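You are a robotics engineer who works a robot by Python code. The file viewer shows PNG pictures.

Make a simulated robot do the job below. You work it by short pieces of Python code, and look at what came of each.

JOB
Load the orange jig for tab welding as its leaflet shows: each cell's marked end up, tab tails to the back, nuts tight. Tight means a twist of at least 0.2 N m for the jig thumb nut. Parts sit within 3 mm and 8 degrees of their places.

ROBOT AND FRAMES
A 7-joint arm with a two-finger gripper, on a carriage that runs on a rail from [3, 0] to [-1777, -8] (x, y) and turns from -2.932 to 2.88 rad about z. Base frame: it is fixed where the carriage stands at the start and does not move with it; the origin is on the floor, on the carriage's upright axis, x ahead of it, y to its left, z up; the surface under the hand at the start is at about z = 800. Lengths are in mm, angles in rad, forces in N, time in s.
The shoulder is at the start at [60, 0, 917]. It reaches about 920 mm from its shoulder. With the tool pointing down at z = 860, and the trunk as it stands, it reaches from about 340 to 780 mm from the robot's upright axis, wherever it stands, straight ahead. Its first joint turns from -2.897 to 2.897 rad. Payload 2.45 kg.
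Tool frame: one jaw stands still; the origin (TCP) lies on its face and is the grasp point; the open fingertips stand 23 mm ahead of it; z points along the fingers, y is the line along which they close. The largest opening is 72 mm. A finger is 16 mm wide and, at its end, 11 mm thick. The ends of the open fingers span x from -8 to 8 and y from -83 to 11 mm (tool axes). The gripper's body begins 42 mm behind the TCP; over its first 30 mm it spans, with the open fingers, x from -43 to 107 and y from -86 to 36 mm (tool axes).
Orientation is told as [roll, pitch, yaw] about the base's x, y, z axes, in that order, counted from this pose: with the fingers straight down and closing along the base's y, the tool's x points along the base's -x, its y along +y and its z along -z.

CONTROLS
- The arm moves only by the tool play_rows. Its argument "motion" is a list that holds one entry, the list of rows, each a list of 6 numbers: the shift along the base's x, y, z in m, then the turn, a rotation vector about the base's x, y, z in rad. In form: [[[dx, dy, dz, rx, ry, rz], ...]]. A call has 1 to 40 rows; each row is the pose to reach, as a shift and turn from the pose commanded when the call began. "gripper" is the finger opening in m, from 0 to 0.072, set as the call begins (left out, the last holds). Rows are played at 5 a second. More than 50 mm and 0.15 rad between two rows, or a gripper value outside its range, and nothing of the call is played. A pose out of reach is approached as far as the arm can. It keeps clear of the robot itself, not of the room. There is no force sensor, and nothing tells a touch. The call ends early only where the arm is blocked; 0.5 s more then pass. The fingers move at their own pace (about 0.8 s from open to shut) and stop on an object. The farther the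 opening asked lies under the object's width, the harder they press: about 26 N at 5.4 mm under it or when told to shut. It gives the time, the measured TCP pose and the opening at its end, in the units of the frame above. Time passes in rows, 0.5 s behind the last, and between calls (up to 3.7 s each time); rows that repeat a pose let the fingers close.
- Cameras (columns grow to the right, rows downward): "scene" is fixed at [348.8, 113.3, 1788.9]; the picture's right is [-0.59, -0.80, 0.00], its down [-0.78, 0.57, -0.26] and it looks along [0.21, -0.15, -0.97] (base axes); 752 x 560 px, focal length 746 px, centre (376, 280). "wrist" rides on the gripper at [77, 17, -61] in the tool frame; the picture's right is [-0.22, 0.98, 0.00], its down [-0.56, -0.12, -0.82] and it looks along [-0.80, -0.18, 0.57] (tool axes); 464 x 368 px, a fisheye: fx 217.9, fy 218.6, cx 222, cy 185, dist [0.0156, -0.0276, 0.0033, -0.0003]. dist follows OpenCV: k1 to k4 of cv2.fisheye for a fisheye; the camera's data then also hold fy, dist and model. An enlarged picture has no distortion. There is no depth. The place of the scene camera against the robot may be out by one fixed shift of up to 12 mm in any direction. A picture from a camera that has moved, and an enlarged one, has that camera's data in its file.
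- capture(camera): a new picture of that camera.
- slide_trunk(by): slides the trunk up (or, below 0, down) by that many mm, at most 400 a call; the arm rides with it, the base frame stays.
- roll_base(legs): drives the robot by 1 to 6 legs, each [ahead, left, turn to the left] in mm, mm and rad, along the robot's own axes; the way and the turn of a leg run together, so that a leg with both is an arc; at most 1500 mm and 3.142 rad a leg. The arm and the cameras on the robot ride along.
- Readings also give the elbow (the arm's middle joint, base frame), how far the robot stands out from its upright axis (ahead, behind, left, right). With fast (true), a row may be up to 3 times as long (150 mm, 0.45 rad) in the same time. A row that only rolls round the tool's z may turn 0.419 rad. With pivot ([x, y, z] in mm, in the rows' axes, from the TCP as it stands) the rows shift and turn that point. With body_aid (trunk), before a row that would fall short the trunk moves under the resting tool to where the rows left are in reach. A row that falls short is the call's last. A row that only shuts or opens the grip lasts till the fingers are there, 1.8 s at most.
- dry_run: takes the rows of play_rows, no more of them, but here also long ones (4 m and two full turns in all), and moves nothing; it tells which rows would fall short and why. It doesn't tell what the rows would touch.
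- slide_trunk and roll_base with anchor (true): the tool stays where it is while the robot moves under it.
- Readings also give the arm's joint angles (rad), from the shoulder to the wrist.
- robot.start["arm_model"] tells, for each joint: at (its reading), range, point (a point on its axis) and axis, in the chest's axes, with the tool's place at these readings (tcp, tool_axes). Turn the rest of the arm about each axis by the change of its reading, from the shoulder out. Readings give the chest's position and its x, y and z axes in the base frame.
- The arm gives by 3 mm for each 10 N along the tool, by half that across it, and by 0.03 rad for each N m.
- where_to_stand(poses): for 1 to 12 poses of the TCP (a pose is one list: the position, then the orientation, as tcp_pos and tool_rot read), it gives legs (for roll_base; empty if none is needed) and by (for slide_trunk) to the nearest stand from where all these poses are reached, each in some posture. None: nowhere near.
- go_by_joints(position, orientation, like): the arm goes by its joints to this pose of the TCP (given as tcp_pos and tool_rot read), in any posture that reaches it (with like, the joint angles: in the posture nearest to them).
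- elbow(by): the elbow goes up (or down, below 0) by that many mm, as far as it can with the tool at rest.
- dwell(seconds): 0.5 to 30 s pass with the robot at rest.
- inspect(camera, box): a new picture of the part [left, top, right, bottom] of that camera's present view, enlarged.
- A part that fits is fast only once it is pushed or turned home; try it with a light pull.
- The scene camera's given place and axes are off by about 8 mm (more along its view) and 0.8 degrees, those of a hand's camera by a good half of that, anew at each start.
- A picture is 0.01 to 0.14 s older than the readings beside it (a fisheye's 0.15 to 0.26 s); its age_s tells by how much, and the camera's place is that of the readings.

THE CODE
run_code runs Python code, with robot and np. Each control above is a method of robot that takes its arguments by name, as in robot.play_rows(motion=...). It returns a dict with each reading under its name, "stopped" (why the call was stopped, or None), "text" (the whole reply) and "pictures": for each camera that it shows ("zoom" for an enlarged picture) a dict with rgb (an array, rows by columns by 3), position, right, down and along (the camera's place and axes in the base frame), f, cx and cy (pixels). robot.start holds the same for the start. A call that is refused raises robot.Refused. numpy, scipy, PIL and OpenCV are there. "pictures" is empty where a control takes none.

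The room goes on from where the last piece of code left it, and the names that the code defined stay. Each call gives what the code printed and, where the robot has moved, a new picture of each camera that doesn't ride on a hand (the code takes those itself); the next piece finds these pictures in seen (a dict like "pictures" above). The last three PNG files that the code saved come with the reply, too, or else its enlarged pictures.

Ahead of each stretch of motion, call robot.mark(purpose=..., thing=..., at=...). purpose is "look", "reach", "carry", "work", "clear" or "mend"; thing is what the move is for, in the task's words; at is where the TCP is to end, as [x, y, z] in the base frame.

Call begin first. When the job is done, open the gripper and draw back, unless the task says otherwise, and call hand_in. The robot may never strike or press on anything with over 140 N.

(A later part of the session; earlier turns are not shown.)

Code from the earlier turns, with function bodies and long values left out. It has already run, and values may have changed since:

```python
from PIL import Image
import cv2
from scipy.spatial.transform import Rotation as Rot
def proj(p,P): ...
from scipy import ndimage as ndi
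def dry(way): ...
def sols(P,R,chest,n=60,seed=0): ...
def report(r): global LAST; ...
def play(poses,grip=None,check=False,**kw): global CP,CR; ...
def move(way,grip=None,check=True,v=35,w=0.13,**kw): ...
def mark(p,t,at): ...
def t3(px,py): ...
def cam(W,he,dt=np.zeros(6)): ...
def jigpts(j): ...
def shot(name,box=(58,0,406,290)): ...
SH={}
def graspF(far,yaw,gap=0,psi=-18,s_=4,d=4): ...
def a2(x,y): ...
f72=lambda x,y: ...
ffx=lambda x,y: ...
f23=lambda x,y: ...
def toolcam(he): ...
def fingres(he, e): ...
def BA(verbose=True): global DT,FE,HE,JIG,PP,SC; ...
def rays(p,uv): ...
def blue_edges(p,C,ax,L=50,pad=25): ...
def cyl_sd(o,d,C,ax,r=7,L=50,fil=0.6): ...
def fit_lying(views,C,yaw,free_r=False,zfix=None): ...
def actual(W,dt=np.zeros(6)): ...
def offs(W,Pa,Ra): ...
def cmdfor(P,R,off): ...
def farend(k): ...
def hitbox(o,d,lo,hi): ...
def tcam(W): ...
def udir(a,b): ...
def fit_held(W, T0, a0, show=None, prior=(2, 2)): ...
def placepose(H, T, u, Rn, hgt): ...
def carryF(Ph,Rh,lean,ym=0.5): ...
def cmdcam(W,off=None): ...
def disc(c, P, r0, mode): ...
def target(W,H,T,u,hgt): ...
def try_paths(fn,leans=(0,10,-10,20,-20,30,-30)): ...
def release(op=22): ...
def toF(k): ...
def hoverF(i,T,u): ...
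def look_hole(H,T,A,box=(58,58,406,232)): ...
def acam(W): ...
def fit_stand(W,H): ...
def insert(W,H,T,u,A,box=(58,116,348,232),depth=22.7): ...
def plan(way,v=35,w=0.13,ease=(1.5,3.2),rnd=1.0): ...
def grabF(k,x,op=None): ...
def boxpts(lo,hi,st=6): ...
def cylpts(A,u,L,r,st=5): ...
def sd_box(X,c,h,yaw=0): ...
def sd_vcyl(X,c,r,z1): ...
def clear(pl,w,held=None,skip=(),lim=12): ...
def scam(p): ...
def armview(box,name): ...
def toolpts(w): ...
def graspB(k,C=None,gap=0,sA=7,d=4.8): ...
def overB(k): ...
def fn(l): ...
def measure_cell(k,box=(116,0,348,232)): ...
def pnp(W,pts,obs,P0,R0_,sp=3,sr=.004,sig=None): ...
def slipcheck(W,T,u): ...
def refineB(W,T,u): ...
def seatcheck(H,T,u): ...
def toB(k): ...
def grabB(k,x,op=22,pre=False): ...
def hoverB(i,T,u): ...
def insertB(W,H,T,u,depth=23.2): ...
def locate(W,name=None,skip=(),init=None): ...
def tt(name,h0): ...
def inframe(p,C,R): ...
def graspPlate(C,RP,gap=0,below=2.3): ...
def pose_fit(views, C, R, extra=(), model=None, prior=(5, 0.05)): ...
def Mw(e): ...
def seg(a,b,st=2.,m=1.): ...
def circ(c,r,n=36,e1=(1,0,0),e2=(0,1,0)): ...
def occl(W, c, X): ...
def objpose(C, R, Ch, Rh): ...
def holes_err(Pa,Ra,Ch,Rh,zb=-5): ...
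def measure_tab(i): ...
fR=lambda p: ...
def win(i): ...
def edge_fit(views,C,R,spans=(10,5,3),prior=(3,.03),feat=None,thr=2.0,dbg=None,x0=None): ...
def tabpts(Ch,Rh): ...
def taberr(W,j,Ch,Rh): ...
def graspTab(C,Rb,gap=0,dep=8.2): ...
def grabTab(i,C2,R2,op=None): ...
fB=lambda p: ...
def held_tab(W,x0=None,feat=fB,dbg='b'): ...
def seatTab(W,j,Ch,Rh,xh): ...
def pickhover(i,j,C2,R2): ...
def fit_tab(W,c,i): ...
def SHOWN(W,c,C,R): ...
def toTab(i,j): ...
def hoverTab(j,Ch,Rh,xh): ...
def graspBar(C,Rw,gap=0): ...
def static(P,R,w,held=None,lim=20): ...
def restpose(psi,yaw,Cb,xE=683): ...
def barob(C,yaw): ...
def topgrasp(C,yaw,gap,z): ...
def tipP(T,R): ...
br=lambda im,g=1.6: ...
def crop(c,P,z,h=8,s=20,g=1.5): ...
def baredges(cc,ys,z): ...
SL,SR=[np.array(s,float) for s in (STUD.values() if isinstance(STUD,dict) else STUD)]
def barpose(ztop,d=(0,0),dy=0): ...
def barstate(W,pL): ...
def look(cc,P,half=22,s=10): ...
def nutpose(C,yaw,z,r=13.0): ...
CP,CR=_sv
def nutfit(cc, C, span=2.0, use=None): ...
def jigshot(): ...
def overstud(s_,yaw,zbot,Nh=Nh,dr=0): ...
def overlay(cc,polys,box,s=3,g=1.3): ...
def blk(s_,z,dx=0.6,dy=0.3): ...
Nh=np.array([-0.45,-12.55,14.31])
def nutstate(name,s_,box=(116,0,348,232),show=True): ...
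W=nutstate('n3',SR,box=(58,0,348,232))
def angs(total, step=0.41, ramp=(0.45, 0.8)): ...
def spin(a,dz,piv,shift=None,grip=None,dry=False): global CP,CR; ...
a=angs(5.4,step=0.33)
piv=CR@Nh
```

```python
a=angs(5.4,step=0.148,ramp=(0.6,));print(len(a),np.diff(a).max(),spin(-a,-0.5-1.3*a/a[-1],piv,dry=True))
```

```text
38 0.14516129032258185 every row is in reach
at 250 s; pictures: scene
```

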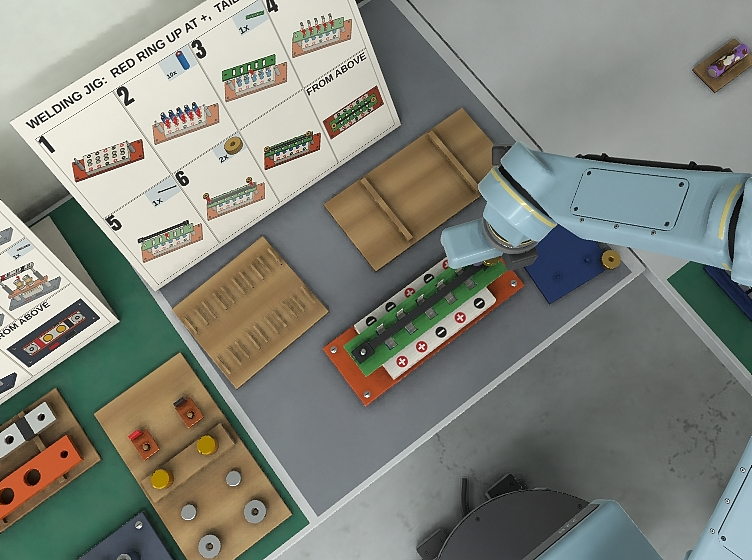

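```python
spin(-a,-0.5-1.3*a/a[-1],piv)
W=nutstate('n4',SR,box=(58,0,406,232))
Image.fromarray(W['rgb']).resize((1160,920)).save('b.png')
```

```text
t 258.3 stop None tcp [ 510.1 -177.1  908.3] dP [ 2.42 -0.07 -0.48] dR(mrad) [ 1.53 -2.58  2.47] grip 24.3 
  q [ 0.2   0.62 -0.24  1.91  0.04  0.74  1.83] elb [315.4, -61.2, 1328.8] chest [-2.7, 0.2, 1018.2]
cam-derived dP [ 1.09 -0.61 -1.39] dR [-2.58 -0.97  1.59]
locate {'mb2': 0.2, 'mb3': 0.1, 'mb4': 0.3, 'sc1': 0.9} 
  off [-0.1  -0.55 -1.24] [ 0.47 -0.96  8.83] sd [0.37 0.22 0.44] [3.19 3.92 2.08]
in hand [  0.15 -12.24  14.31] 12.67 | nut bottom - stud axis [  0.25   0.44 879.22]
at 258 s; pictures: scene, a.png, b.png
```

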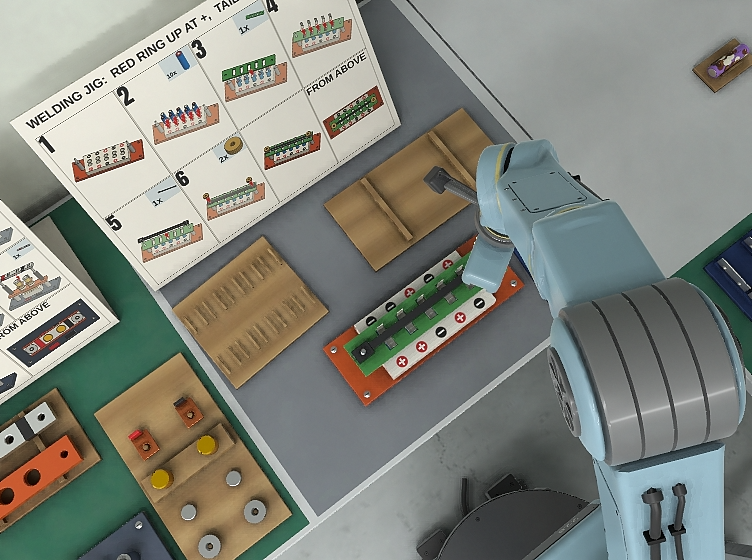

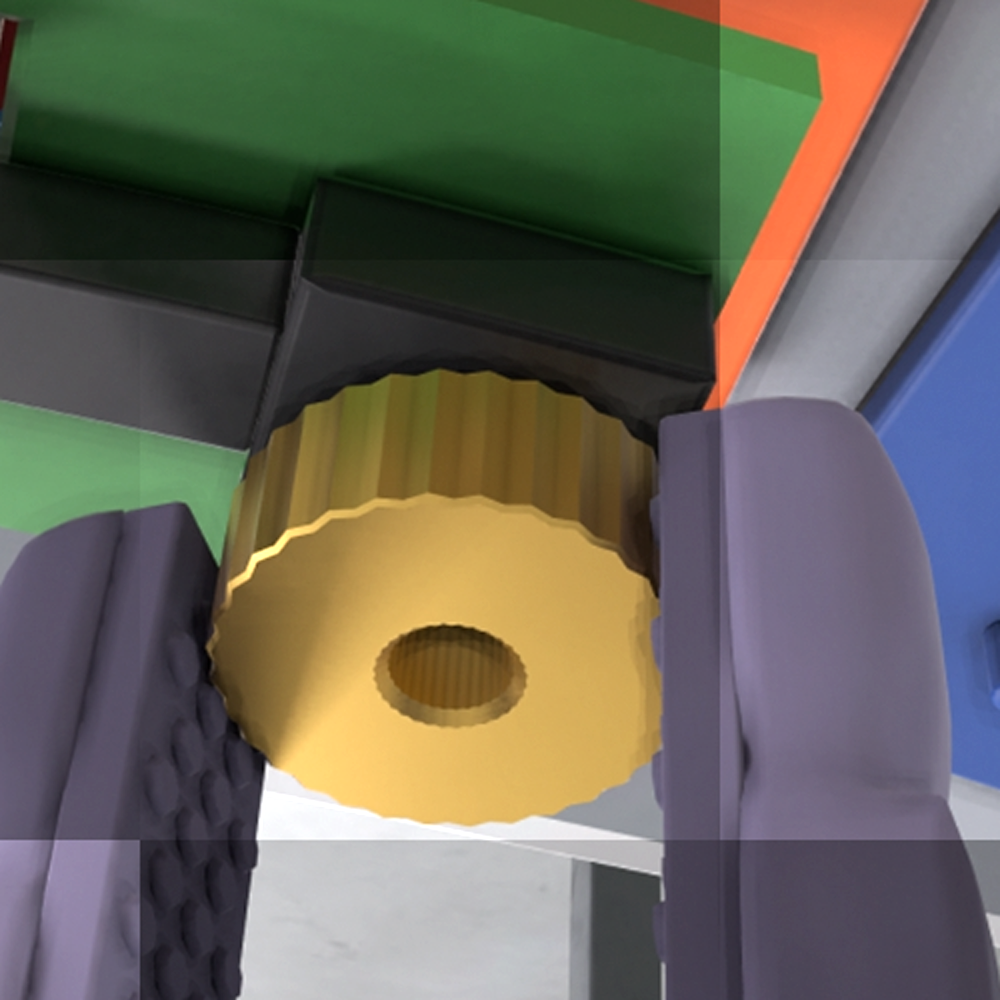

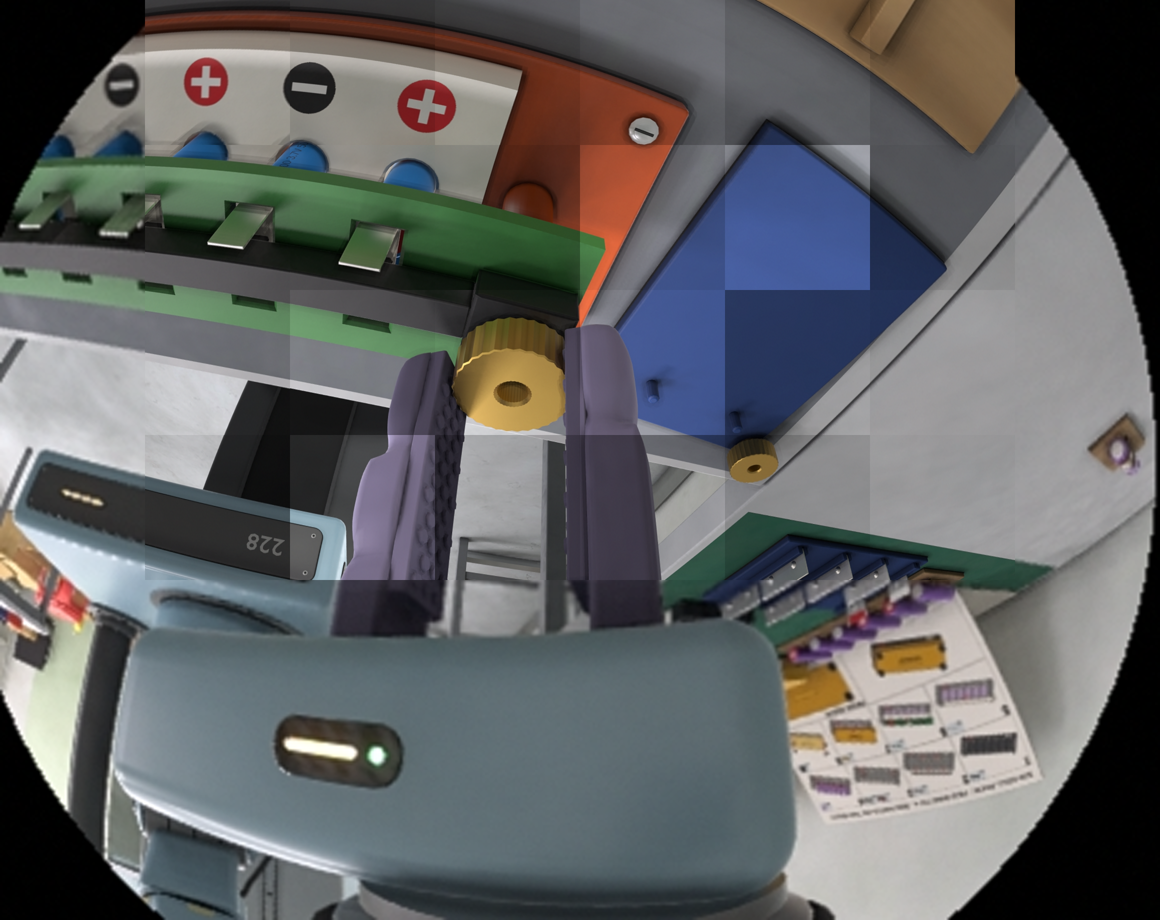

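```python
def nutheight(W,s_,z0,use=None):
    ca=acam(W);d=(ca['position']-[s_[0],s_[1],z0]);h=d[:2]/np.linalg.norm(d[:2]);ty=W['act'][1][:,1]
    an0=np.arctan2(ty[1],ty[0]);z=z0
    for _ in range(3):
        C,r_,sh=nutfit(ca,[s_[0],s_[1],z],use=lambda an:np.abs(np.cos(an-an0))<0.85)
        e=(C[:2]-s_[:2])@h;z=z-e*(ca['position'][2]-z)/np.linalg.norm(d[:2])
    # knurl phase in the world (teeth counted by a Fourier sum round the rim)
    an=np.linspace(0,2*np.pi,1440,endpoint=False);dirs=np.stack([np.cos(an),np.sin(an),0*an],1);rr=np.arange(11.6,13.8,.03)
    uv=proj(ca,np.array([C[0],C[1],C[2]])+dirs[:,None]*rr[None,:,None]).astype(np.float32)
    g=np.log(cv2.remap(ca['rgb'],uv[...,0],uv[...,1],cv2.INTER_LINEAR)[...,0].astype(float)+25)
    rad=rr[(-ndi.gaussian_filter1d(g,2,axis=1,order=1)).argmax(1)];m=(np.abs(np.cos(an-an0))<0.8)
    rad=np.clip(rad-ndi.median_filter(rad,91,mode='wrap'),-.4,.4)
    F={n:np.sum(rad[m]*np.exp(-1j*n*an[m]))/m.sum() for n in range(24,40)};n=max(F,key=lambda k:abs(F[k]))
    print('nut top z %.2f bottom %.2f r %.2f side %.2f teeth %d amp %.2f phase %.1f deg'%(z,z-14,r_,np.cross(h,C[:2]-s_[:2]),n,abs(F[n]),np.degrees(-np.angle(F[n])/n)))
    return z
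import warnings;warnings.filterwarnings('ignore')
for n,z0 in(('n3',896.6),('n4',893.2)): nutheight(SH[n],SR,z0)
def backrows(tot,gap=4.5,end=0.4,dz=0,step=0.36,cen=np.zeros(3)):
    # open hand swings back round the nut; the still jaw stands off by gap and ends end mm from the knurl
    a=np.r_[0,angs(tot,step=step,ramp=(0.35,0.75))];a=np.r_[a,a[-1]]
    g=np.full(len(a),gap);g[0]=gap*.8;g[-2]=gap*.75;g[-1]=end
    y0=CR[:,1];sh=np.array([gi*(Rot.from_rotvec([0,0,t]).as_matrix()@y0) for gi,t in zip(g,a)])+cen*(a/a[-1])[:,None]
    return a,dz*a/a[-1],sh
Nc=np.array([0,-12.5,14.31])
for tot in(5.4,5.6):
    a,dz,sh=backrows(tot);print(tot,len(a),spin(a,dz,CR@Nc,sh,dry=True))
for tot in(.6,1.,1.3):
    a=angs(tot,step=.148,ramp=(.6,));print(tot,spin(-a,0*a,CR@Nc,dry=True))
```

```text
nut top z 896.76 bottom 882.76 r 12.56 side 0.49 teeth 32 amp 0.05 phase -4.0 deg
nut top z 892.33 bottom 878.33 r 12.81 side 0.28 teeth 32 amp 0.06 phase -3.2 deg
5.4 19 every row is in reach
5.6 20 every row is in reach
0.6 every row is in reach
1.0 every row is in reach
1.3 every row is in reach
at 258 s; pictures: scene
```

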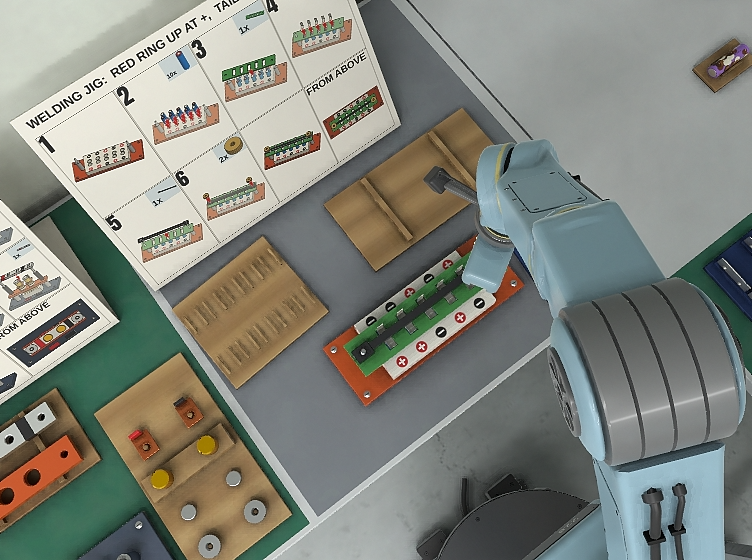

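```python
a=angs(1.25,step=.148,ramp=(.6,));piv=CR@Nc
mark('work','thumb nut',CP+piv-Rot.from_rotvec([0,0,-1.25]).as_matrix()@piv+[0,0,-2])
spin(np.r_[-a,-a[-1]],-1.2-0.8*np.r_[a,a[-1]]/a[-1],piv)
W=nutstate('n5',SR,box=(58,0,406,232));nutheight(W,SR,891.5)
Image.fromarray(W['rgb']).resize((1160,920)).save('b.png')
```

```text
t 260.7 stop None tcp [ 493.2 -177.1  908.1] dP [ 0.09 -1.39  1.32] dR(mrad) [-3.1  -6.59 -3.71] grip 24.3 
  q [-0.05  0.67 -0.6   1.96  0.37  0.8   2.75] elb [333.8, -7.5, 1320.3] chest [-2.7, 0.1, 1018.3]
cam-derived dP [-0.16 -2.32  0.86] dR [-5.91 -1.9  -5.94]
locate {'mb0': 0.4, 'mb1': 0.2, 'mb2': 0.2, 'mb3': 0.1, 'mb4': 0.3, 'sc1': 0.4, 'sc3': 0.9} 
  off [ 0.24 -1.76  0.68] [-3.6  -1.84 27.69] sd [0.31 0.24 0.47] [2.05 3.59 1.15]
in hand [ -0.07 -12.3   14.31] 12.48 | nut bottom - stud axis [  0.54  -0.09 879.13]
nut top z 892.44 bottom 878.44 r 12.56 side 0.28 teeth 32 amp 0.07 phase -5.3 deg
at 261 s; pictures: scene, a.png, b.png
```

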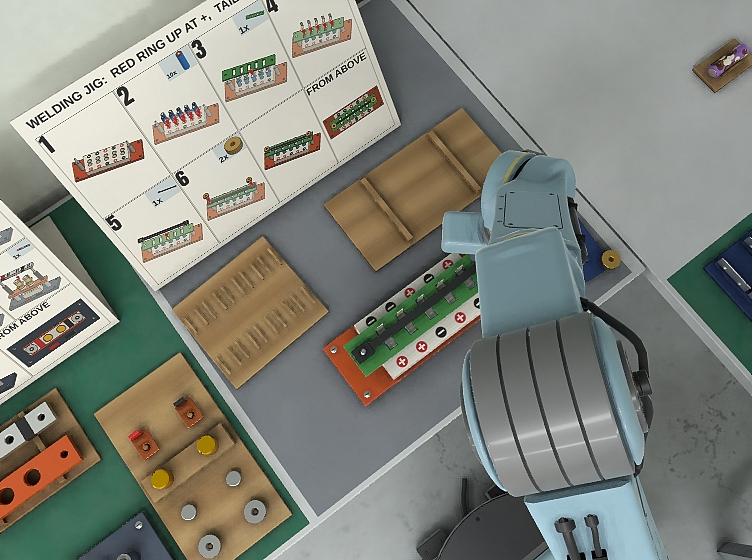

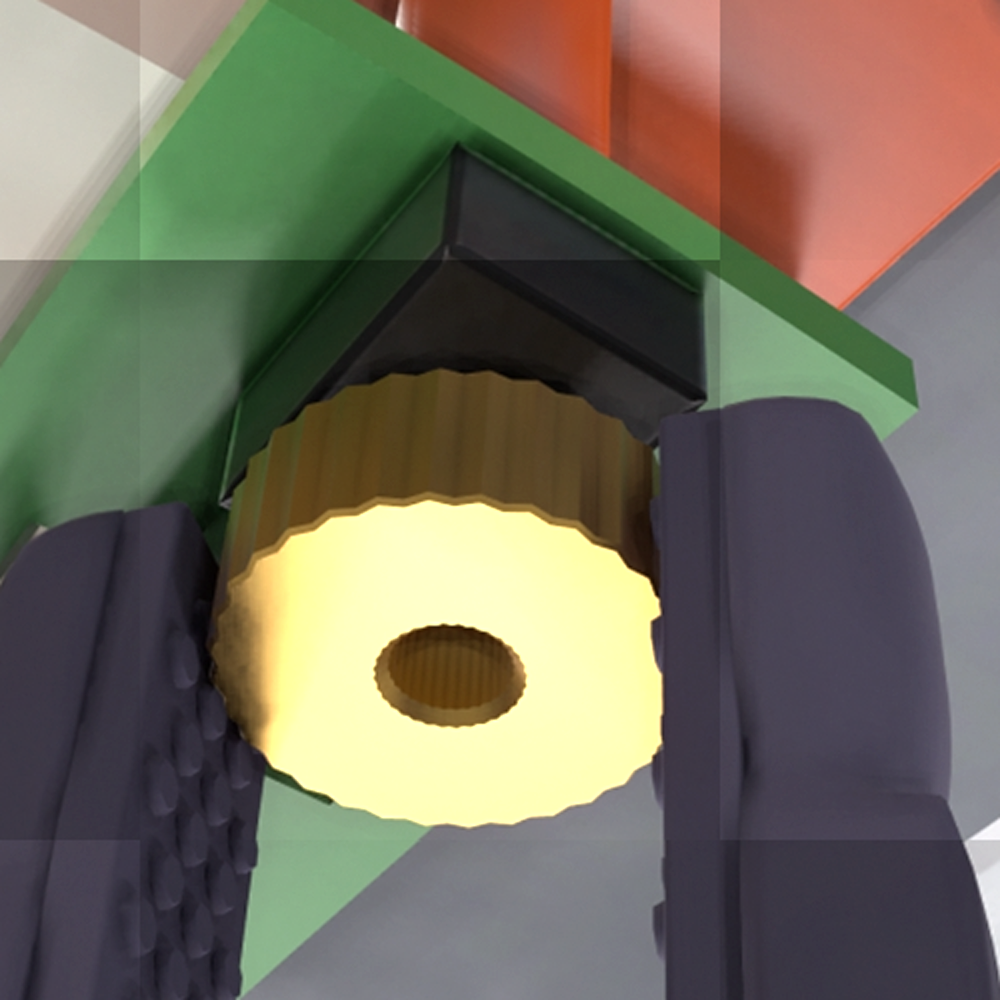

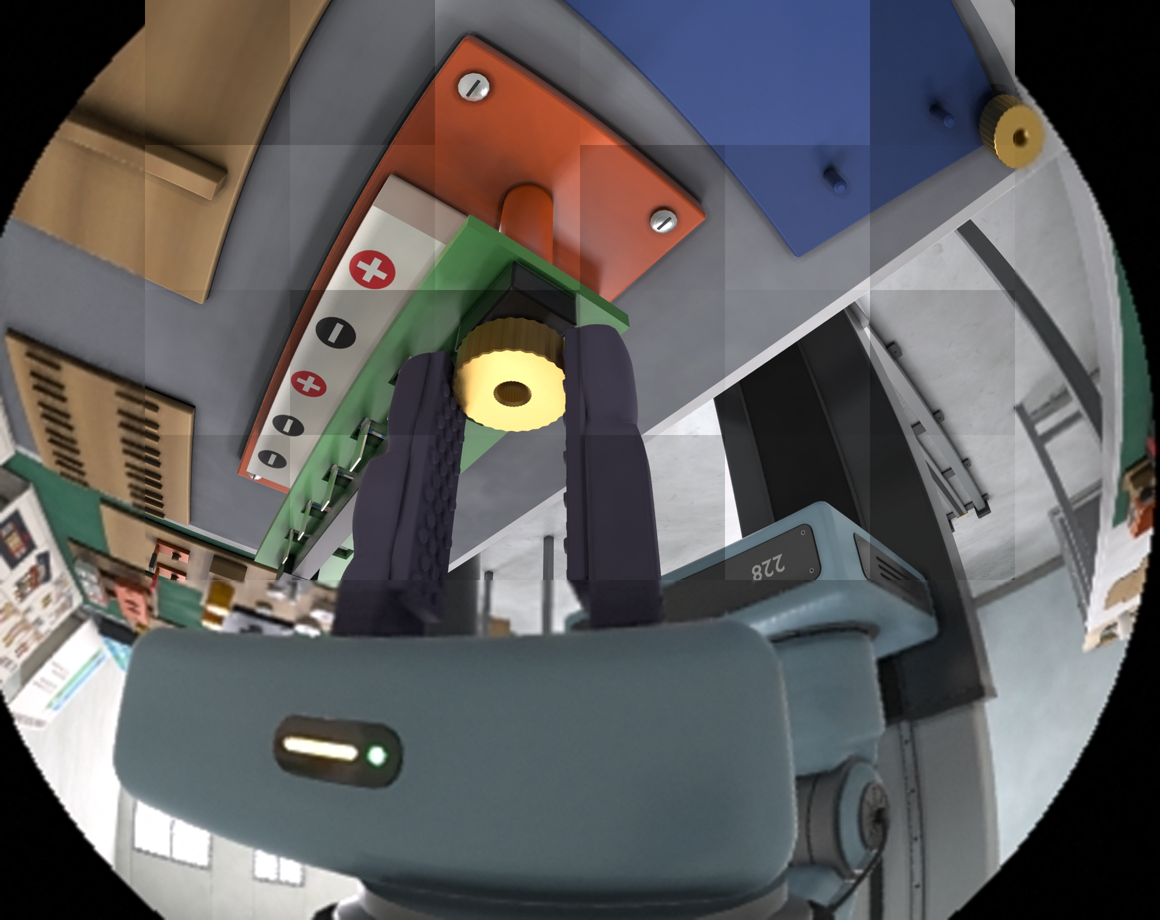

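```python
def spin(a,dz,piv,shift=None,grip=None,dry=False,fast=False):
    global CP,CR
    sh=np.zeros((len(a),3)) if shift is None else np.array(shift,float)
    sh=sh+np.c_[np.zeros((len(a),2)),dz]
    rows=[[*map(float,s/1000),0.,0.,float(t)] for s,t in zip(sh,a)]
    kw=dict(motion=[rows],pivot=[float(v) for v in piv])
    if dry: return robot.dry_run(**kw)['text']
    if grip is not None: kw['gripper']=grip/1000
    if fast: kw['fast']=True
    r=robot.play_rows(**kw)
    Rz_=Rot.from_rotvec([0,0,a[-1]]).as_matrix()
    CP=CP+piv+sh[-1]-Rz_@piv;CR=Rz_@CR
    report(r)
    if r['stopped']: print(r['text']);raise RuntimeError('stopped')
    return r
def endpos(a,dz,piv,sh=None):
    return CP+piv+(0 if sh is None else sh[-1])+[0,0,dz[-1]]-Rot.from_rotvec([0,0,a[-1]]).as_matrix()@piv
def swingback(tot,dz=0,end=0.5,cen=np.zeros(3)):
    a,dzs,sh=backrows(tot,gap=4.8,end=end,dz=dz,step=0.33,cen=np.array(cen,float));piv=CR@Nc
    t=spin(a,dzs,piv,sh,dry=True)
    if 'every row' not in t: raise RuntimeError(t)
    mark('work','thumb nut',endpos(a,dzs,piv,sh))
    play([(CP,CR)],grip=36)
    spin(np.r_[a,a[-1]],np.r_[dzs,dzs[-1]],piv,np.vstack([sh,sh[-1]]),fast=True)
swingback(6.39)
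W=nutstate('n6',SR,box=(58,0,406,232));nutheight(W,SR,892.4)
Image.fromarray(W['rgb']).resize((1160,920)).save('b.png')
```

```text
t 261.3 stop None tcp [ 492.3 -175.7  906.9] dP [-0.81  0.01  0.12] dR(mrad) [-4.79 -2.47  3.28] grip 35.7 
  q [-0.05  0.66 -0.6   1.96  0.37  0.79  2.74] elb [333.8, -7.5, 1320.3] chest [-2.8, 0.2, 1018.3]
t 266.5 stop None tcp [ 492.4 -177.5  906.6] dP [-1.47 -0.56 -0.18] dR(mrad) [-5.   -0.18  2.47] grip 35.7 
  q [ 1.01  0.78  0.89  1.96 -1.11  0.96 -2.42] elb [240.5, -241.7, 1286.0] chest [-2.8, 0.2, 1018.0]
cam-derived dP [-0.91 -1.05 -1.54] dR [-4.01 -0.56  0.71]
locate {'mb0': 0.3, 'mb1': 0.3, 'mb2': 0.2, 'mb3': 0.1, 'mb4': 0.1, 'sc1': 0.3, 'sc3': 1.1} 
  off [-1.97 -1.4  -0.65] [-4.93  0.92  0.88] sd [0.31 0.23 0.46] [2.04 3.63 1.09]
in hand [  0.26 -14.33  14.31] 12.67 | nut bottom - stud axis [ -1.8   -0.43 877.76]
nut top z 892.36 bottom 878.36 r 12.55 side 0.25 teeth 32 amp 0.06 phase 3.8 deg
at 267 s; pictures: scene, a.png, b.png
```

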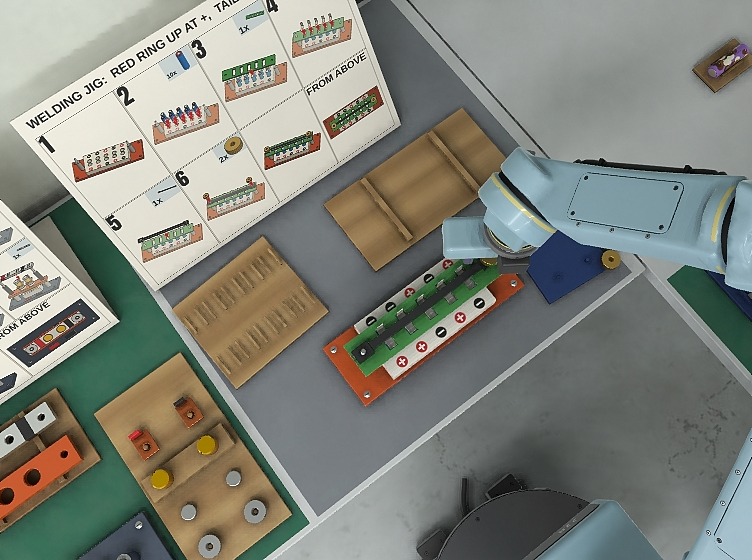

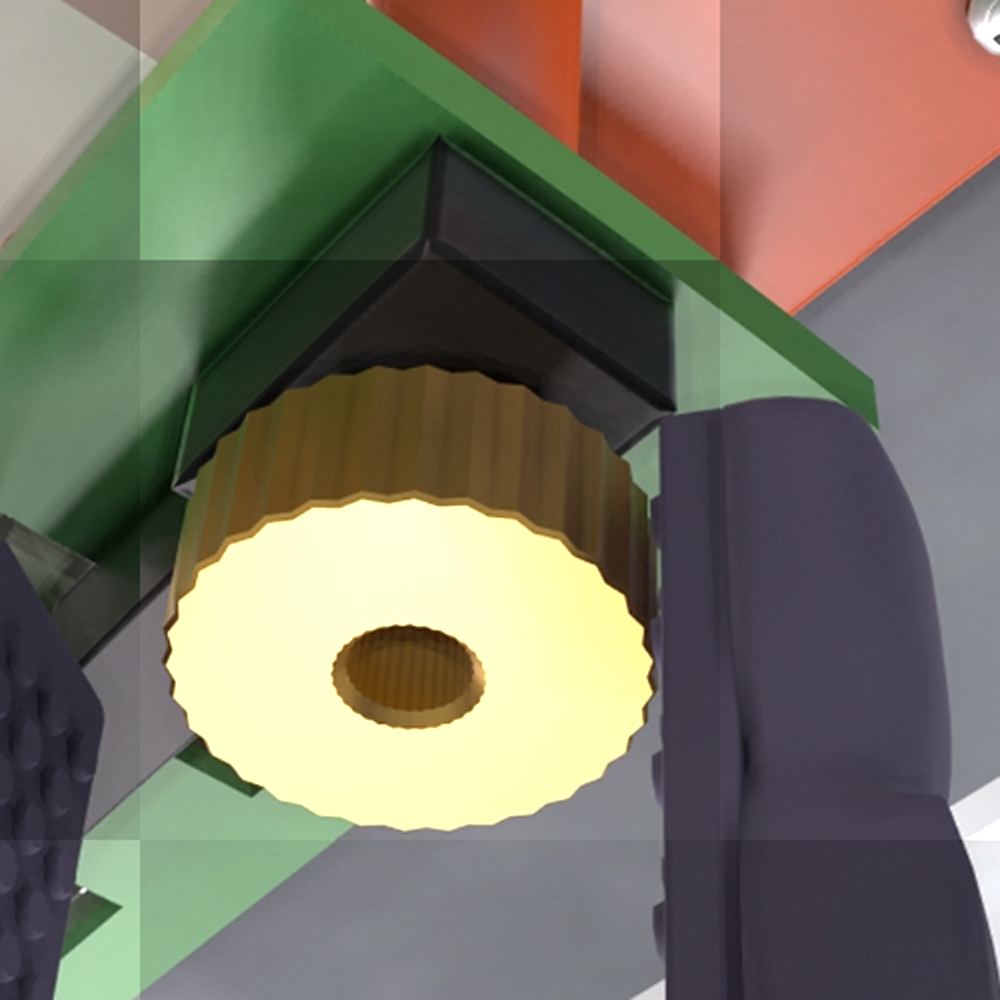

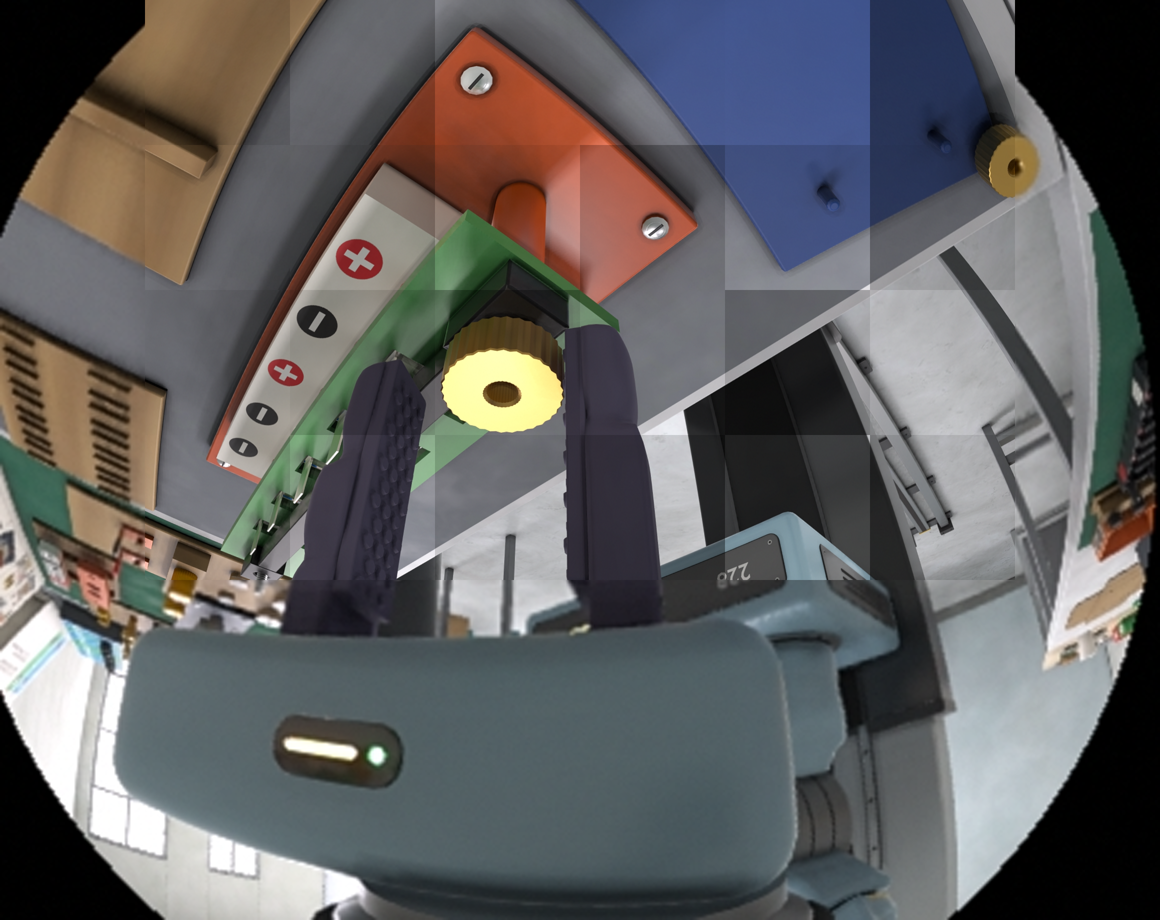

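```python
print('pivot now',CP+CR@Nc-[SR[0],SR[1],0])
def gripnut(s_,ztop,axoff=(0.7,0.9)):
    P=np.array([s_[0]+axoff[0],s_[1]+axoff[1],ztop])-CR@Nc
    play([(P,CR)],grip=0)
def stroke(tot,feed,step=.1485,hold=1):
    a=angs(tot,step=step,ramp=(.6,));a=np.r_[a,[a[-1]]*hold][:40];piv=CR@Nc;dz=-feed*a/a[-1]
    t=spin(-a,dz,piv,dry=True)
    if 'every row' not in t: raise RuntimeError(t)
    mark('work','thumb nut',endpos(-a,dz,piv));spin(-a,dz,piv)
gripnut(SR,892.5)
stroke(5.8,0.95)
W=nutstate('n7',SR,box=(58,0,406,232));nutheight(W,SR,891.4)
Image.fromarray(W['rgb']).resize((1160,920)).save('b.png')
```

```text
pivot now [  0.54   0.81 892.47]
t 267.3 stop None tcp [ 494.1 -177.3  906.4] dP [ 0.07 -0.46 -0.41] dR(mrad) [-3.36 -1.32  2.47] grip 24.0 
  q [ 1.01  0.78  0.9   1.96 -1.11  0.97 -2.42] elb [242.8, -241.6, 1288.5] chest [-2.7, 0.4, 1018.0]
t 275.7 stop None tcp [ 499.  -179.9  904.2] dP [-0.62 -0.91 -1.66] dR(mrad) [-1.98  0.26 -4.71] grip 24.0 
  q [ 0.06  0.64 -0.45  1.93  0.24  0.77  2.29] elb [325.8, -31.3, 1322.6] chest [-2.9, 0.3, 1018.0]
cam-derived dP [-0.16 -0.81 -0.9 ] dR [-3.31 -0.75 -6.25]
locate {'mb1': 0.3, 'mb2': 0.5, 'mb3': 0.2, 'mb4': 0.4, 'sc1': 1.0, 'sc3': 1.3} 
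  off [-0.29 -0.51 -0.77] [-0.19 -0.24 46.14] sd [0.32 0.17 0.43] [2.35 3.56 1.5 ]
in hand [ -0.3  -12.67  14.31] 12.79 | nut bottom - stud axis [ -0.6    0.53 876.78]
nut top z 891.37 bottom 877.37 r 12.70 side 0.43 teeth 33 amp 0.05 phase -3.2 deg
at 276 s; pictures: scene, a.png, b.png
```

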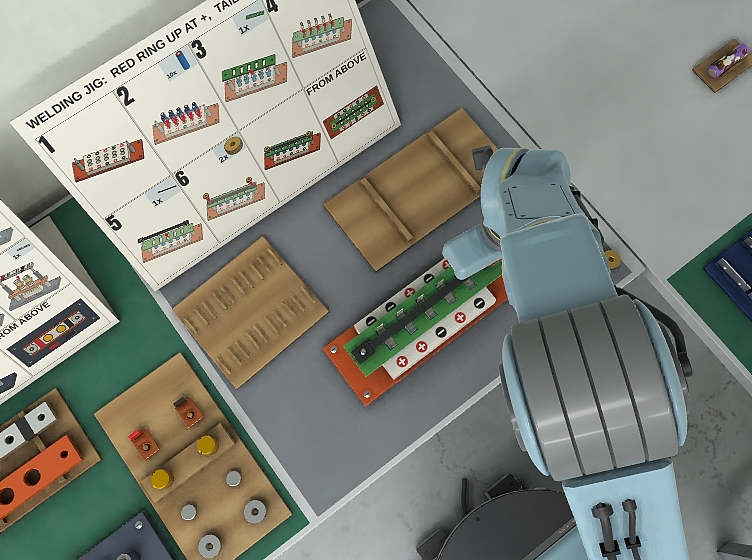

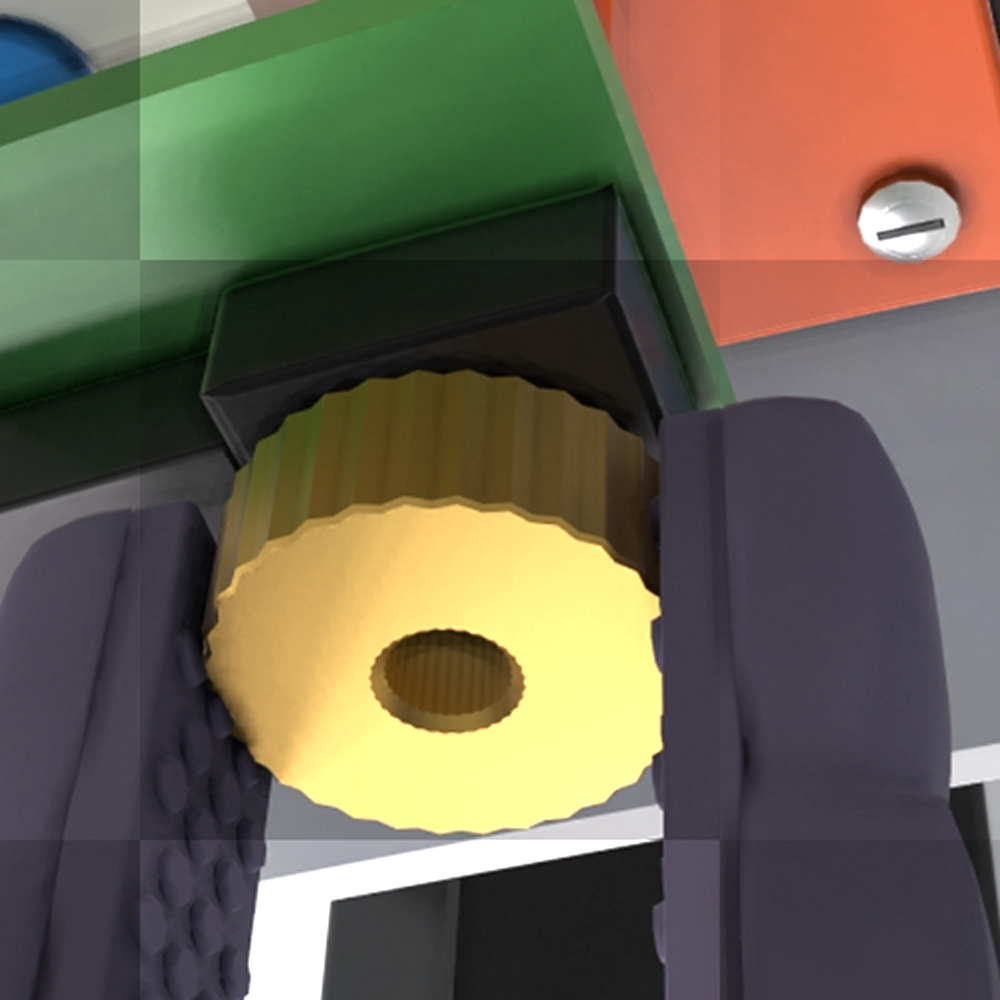

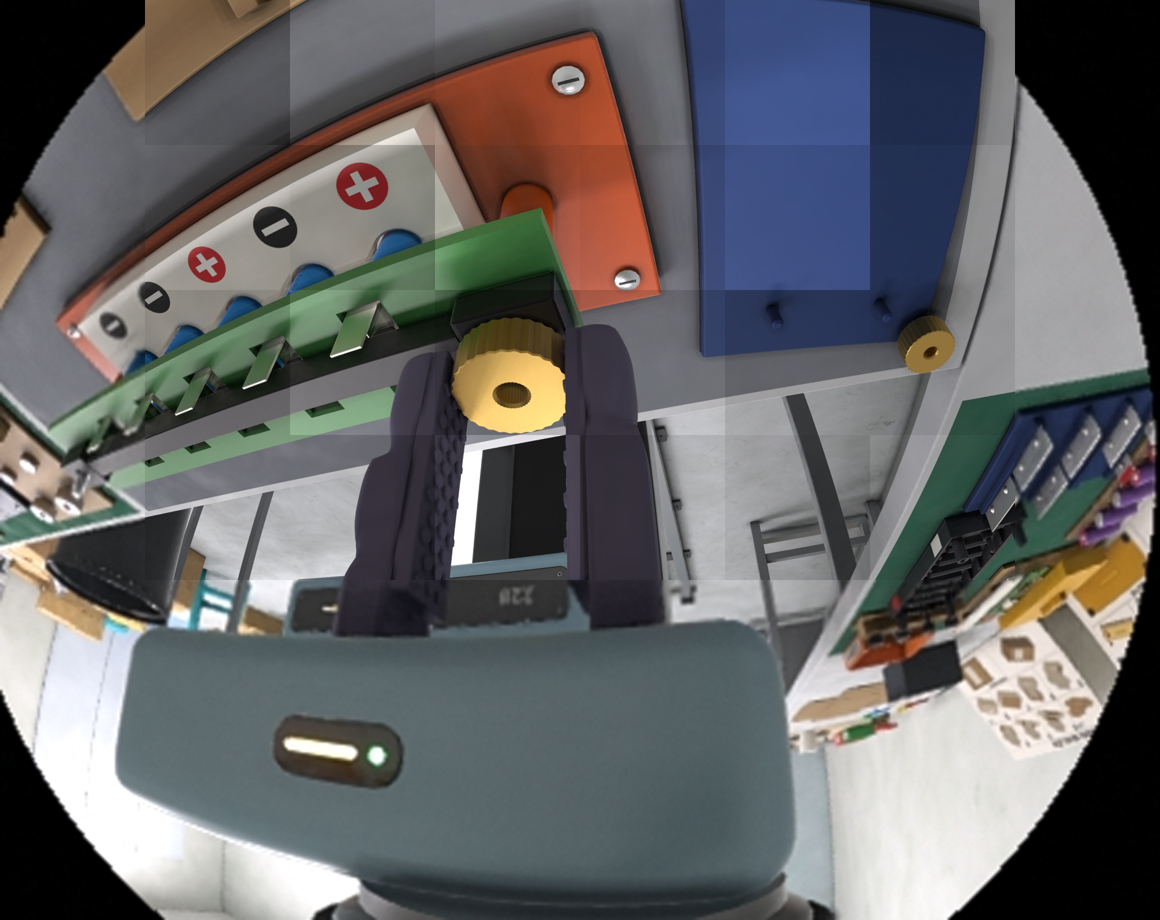

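```python
def swingback(tot,dz=0,end=0.2,cen=np.zeros(3),hold=0):
    a,dzs,sh=backrows(tot,gap=4.8,end=end,dz=dz,step=0.33,cen=np.array(cen,float));piv=CR@Nc
    t=spin(a,dzs,piv,sh,dry=True)
    if 'every row' not in t: raise RuntimeError(t)
    mark('work','thumb nut',endpos(a,dzs,piv,sh))
    play([(CP,CR)],grip=36)
    spin(a,dzs,piv,sh,fast=True)
swingback(5.8)
gripnut(SR,891.6)
W=nutstate('n8',SR,box=(116,0,348,232));nutheight(W,SR,891.4)
Image.fromarray(br(W['rgb'][450:950,800:1300],1.2)).save('b.png')
stroke(5.8,0.92)
W=nutstate('n9',SR,box=(58,0,406,232));nutheight(W,SR,890.4)
```

```text
t 276.2 stop None tcp [ 500.5 -180.7  906.6] dP [ 0.88 -1.71  0.74] dR(mrad) [-0.38 -2.98 -3.71] grip 36.3 
  q [ 0.06  0.64 -0.45  1.93  0.24  0.77  2.29] elb [327.4, -31.8, 1321.2] chest [-2.8, 0.1, 1018.0]
t 281.1 stop None tcp [ 492.8 -179.3  905.9] dP [-1.12 -2.29  0.04] dR(mrad) [-2.29 -3.28 -1.53] grip 36.3 
  q [ 1.02  0.79  0.9   1.96 -1.12  0.97 -2.42] elb [239.6, -242.9, 1285.6] chest [-2.8, 0.2, 1018.1]
t 281.8 stop None tcp [ 494.  -177.8  905.4] dP [-0.03 -0.96 -0.51] dR(mrad) [-2.29 -3.28  0.47] grip 24.5 
  q [ 1.02  0.79  0.9   1.96 -1.12  0.97 -2.41] elb [239.6, -242.9, 1285.6] chest [-2.7, 0.3, 1018.1]
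cam-derived dP [-0.35 -0.63  0.33] dR [-4.04 -2.35  2.19]
locate {'mb3': 0.1, 'mb4': 0.1, 'sc1': 0.2, 'sc3': 0.7} 
  off [-0.6  -0.78 -0.4 ] [-2.89 -0.71  0.37] sd [0.34 0.38 0.46] [3.35 3.68 2.36]
in hand [ -0.15 -12.87  14.31] 12.69 | nut bottom - stud axis [ -0.23   0.34 877.17]
nut top z 891.40 bottom 877.40 r 12.62 side 0.42 teeth 32 amp 0.07 phase -2.4 deg
t 290.2 stop None tcp [ 500.7 -179.5  904.2] dP [ 1.08 -0.51 -0.79] dR(mrad) [-0.38 -2.98 -4.71] grip 24.1 
  q [ 0.07  0.64 -0.44  1.93  0.24  0.76  2.29] elb [326.2, -32.1, 1319.1] chest [-2.8, 0.4, 1018.3]
cam-derived dP [ 0.75 -1.47 -1.61] dR [-1.02 -5.27 -3.56]
locate {'mb1': 0.3, 'mb2': 0.5, 'mb3': 0.2, 'mb4': 0.4, 'sc1': 1.1, 'sc3': 1.4} 
  off [ 0.54 -0.64 -0.51] [ 1.23 -2.32 51.29] sd [0.32 0.17 0.43] [2.36 3.56 1.52]
in hand [ -0.84 -12.6   14.31] 12.73 | nut bottom - stud axis [  0.22   0.44 876.18]
nut top z 890.51 bottom 876.51 r 12.66 side 0.39 teeth 32 amp 0.05 phase -0.7 deg
at 290 s; pictures: scene, b.png, a.png
```

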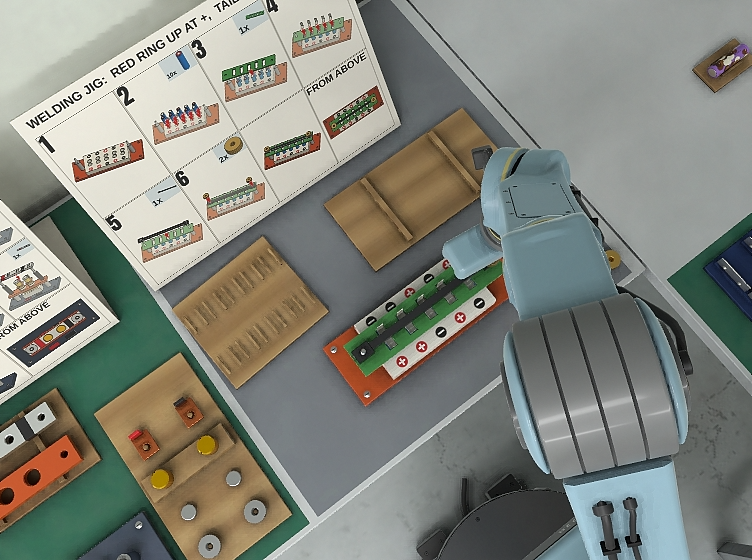

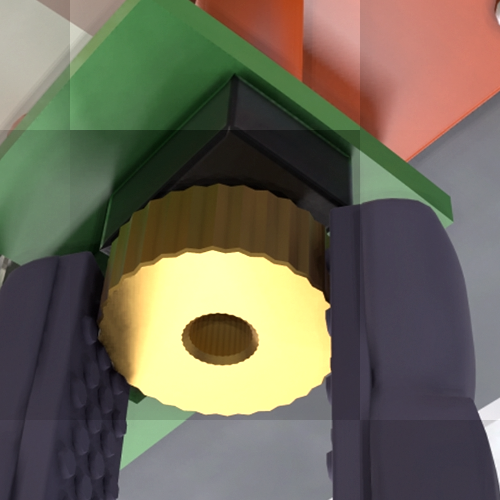

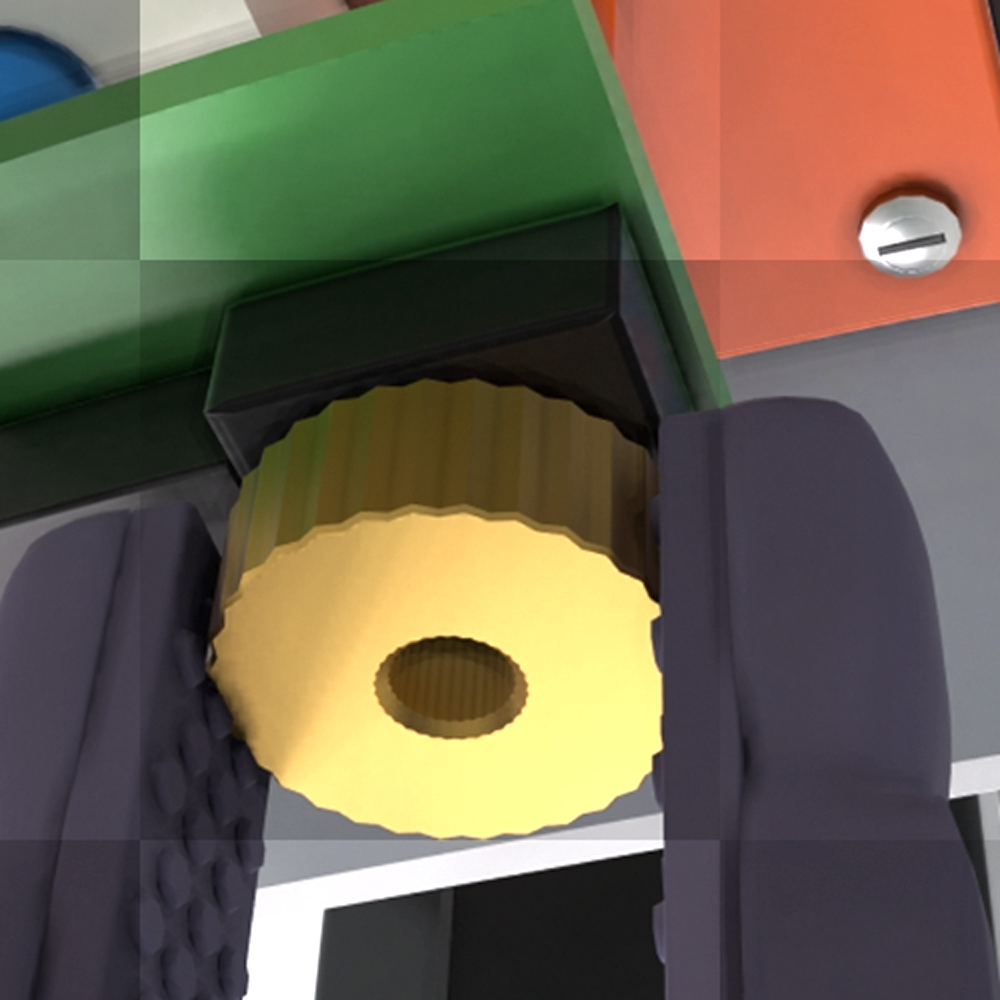

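```python
swingback(5.8)
gripnut(SR,890.8)
stroke(5.5,0.88,hold=2)
W=nutstate('n10',SR,box=(58,0,406,232));nutheight(W,SR,889.6)
```

```text
t 290.7 stop None tcp [ 500.5 -179.9  904.3] dP [ 0.88 -0.91 -0.69] dR(mrad) [-0.38 -2.98 -1.71] grip 35.8 
  q [ 0.07  0.64 -0.44  1.93  0.24  0.76  2.29] elb [326.2, -32.1, 1319.1] chest [-2.8, 0.2, 1018.3]
t 295.4 stop None tcp [ 494.4 -178.6  905.4] dP [ 0.48 -1.59  0.41] dR(mrad) [-0.97 -6.64  0.48] grip 35.8 
  q [ 1.02  0.79  0.91  1.96 -1.11  0.97 -2.42] elb [242.7, -245.8, 1285.2] chest [-1.5, -0.1, 1017.4]
t 296.2 stop None tcp [ 494.8 -178.2  905.3] dP [ 0.77 -1.36  0.19] dR(mrad) [ 0.17 -5.   -1.52] grip 24.6 
  q [ 1.02  0.79  0.91  1.95 -1.11  0.97 -2.42] elb [242.7, -245.8, 1285.2] chest [-1.5, -0.2, 1017.4]
t 304.3 stop None tcp [ 503.4 -180.2  904.4] dP [ 0.05 -1.3   0.17] dR(mrad) [ 5.48 -8.19 -5.51] grip 24.6 
  q [ 0.14  0.63 -0.33  1.92  0.15  0.74  2.09] elb [320.6, -50.4, 1324.1] chest [-1.3, -0.1, 1017.6]
cam-derived dP [ 1.36 -1.35 -0.17] dR [ 2.95 -4.46 -4.6 ]
locate {'mb2': 0.2, 'mb3': 0.1, 'mb4': 0.2, 'sc1': 0.2, 'sc3': 0.4} 
  off [ 0.   -0.71 -0.2 ] [ 2.86 -3.24  1.75] sd [0.32 0.2  0.39] [2.7  3.58 1.83]
in hand [ -0.43 -12.77  14.31] 12.71 | nut bottom - stud axis [  0.32   0.24 875.75]
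nut top z 889.58 bottom 875.58 r 12.71 side 0.46 teeth 32 amp 0.06 phase -2.3 deg
at 304 s; pictures: scene, a.png
```

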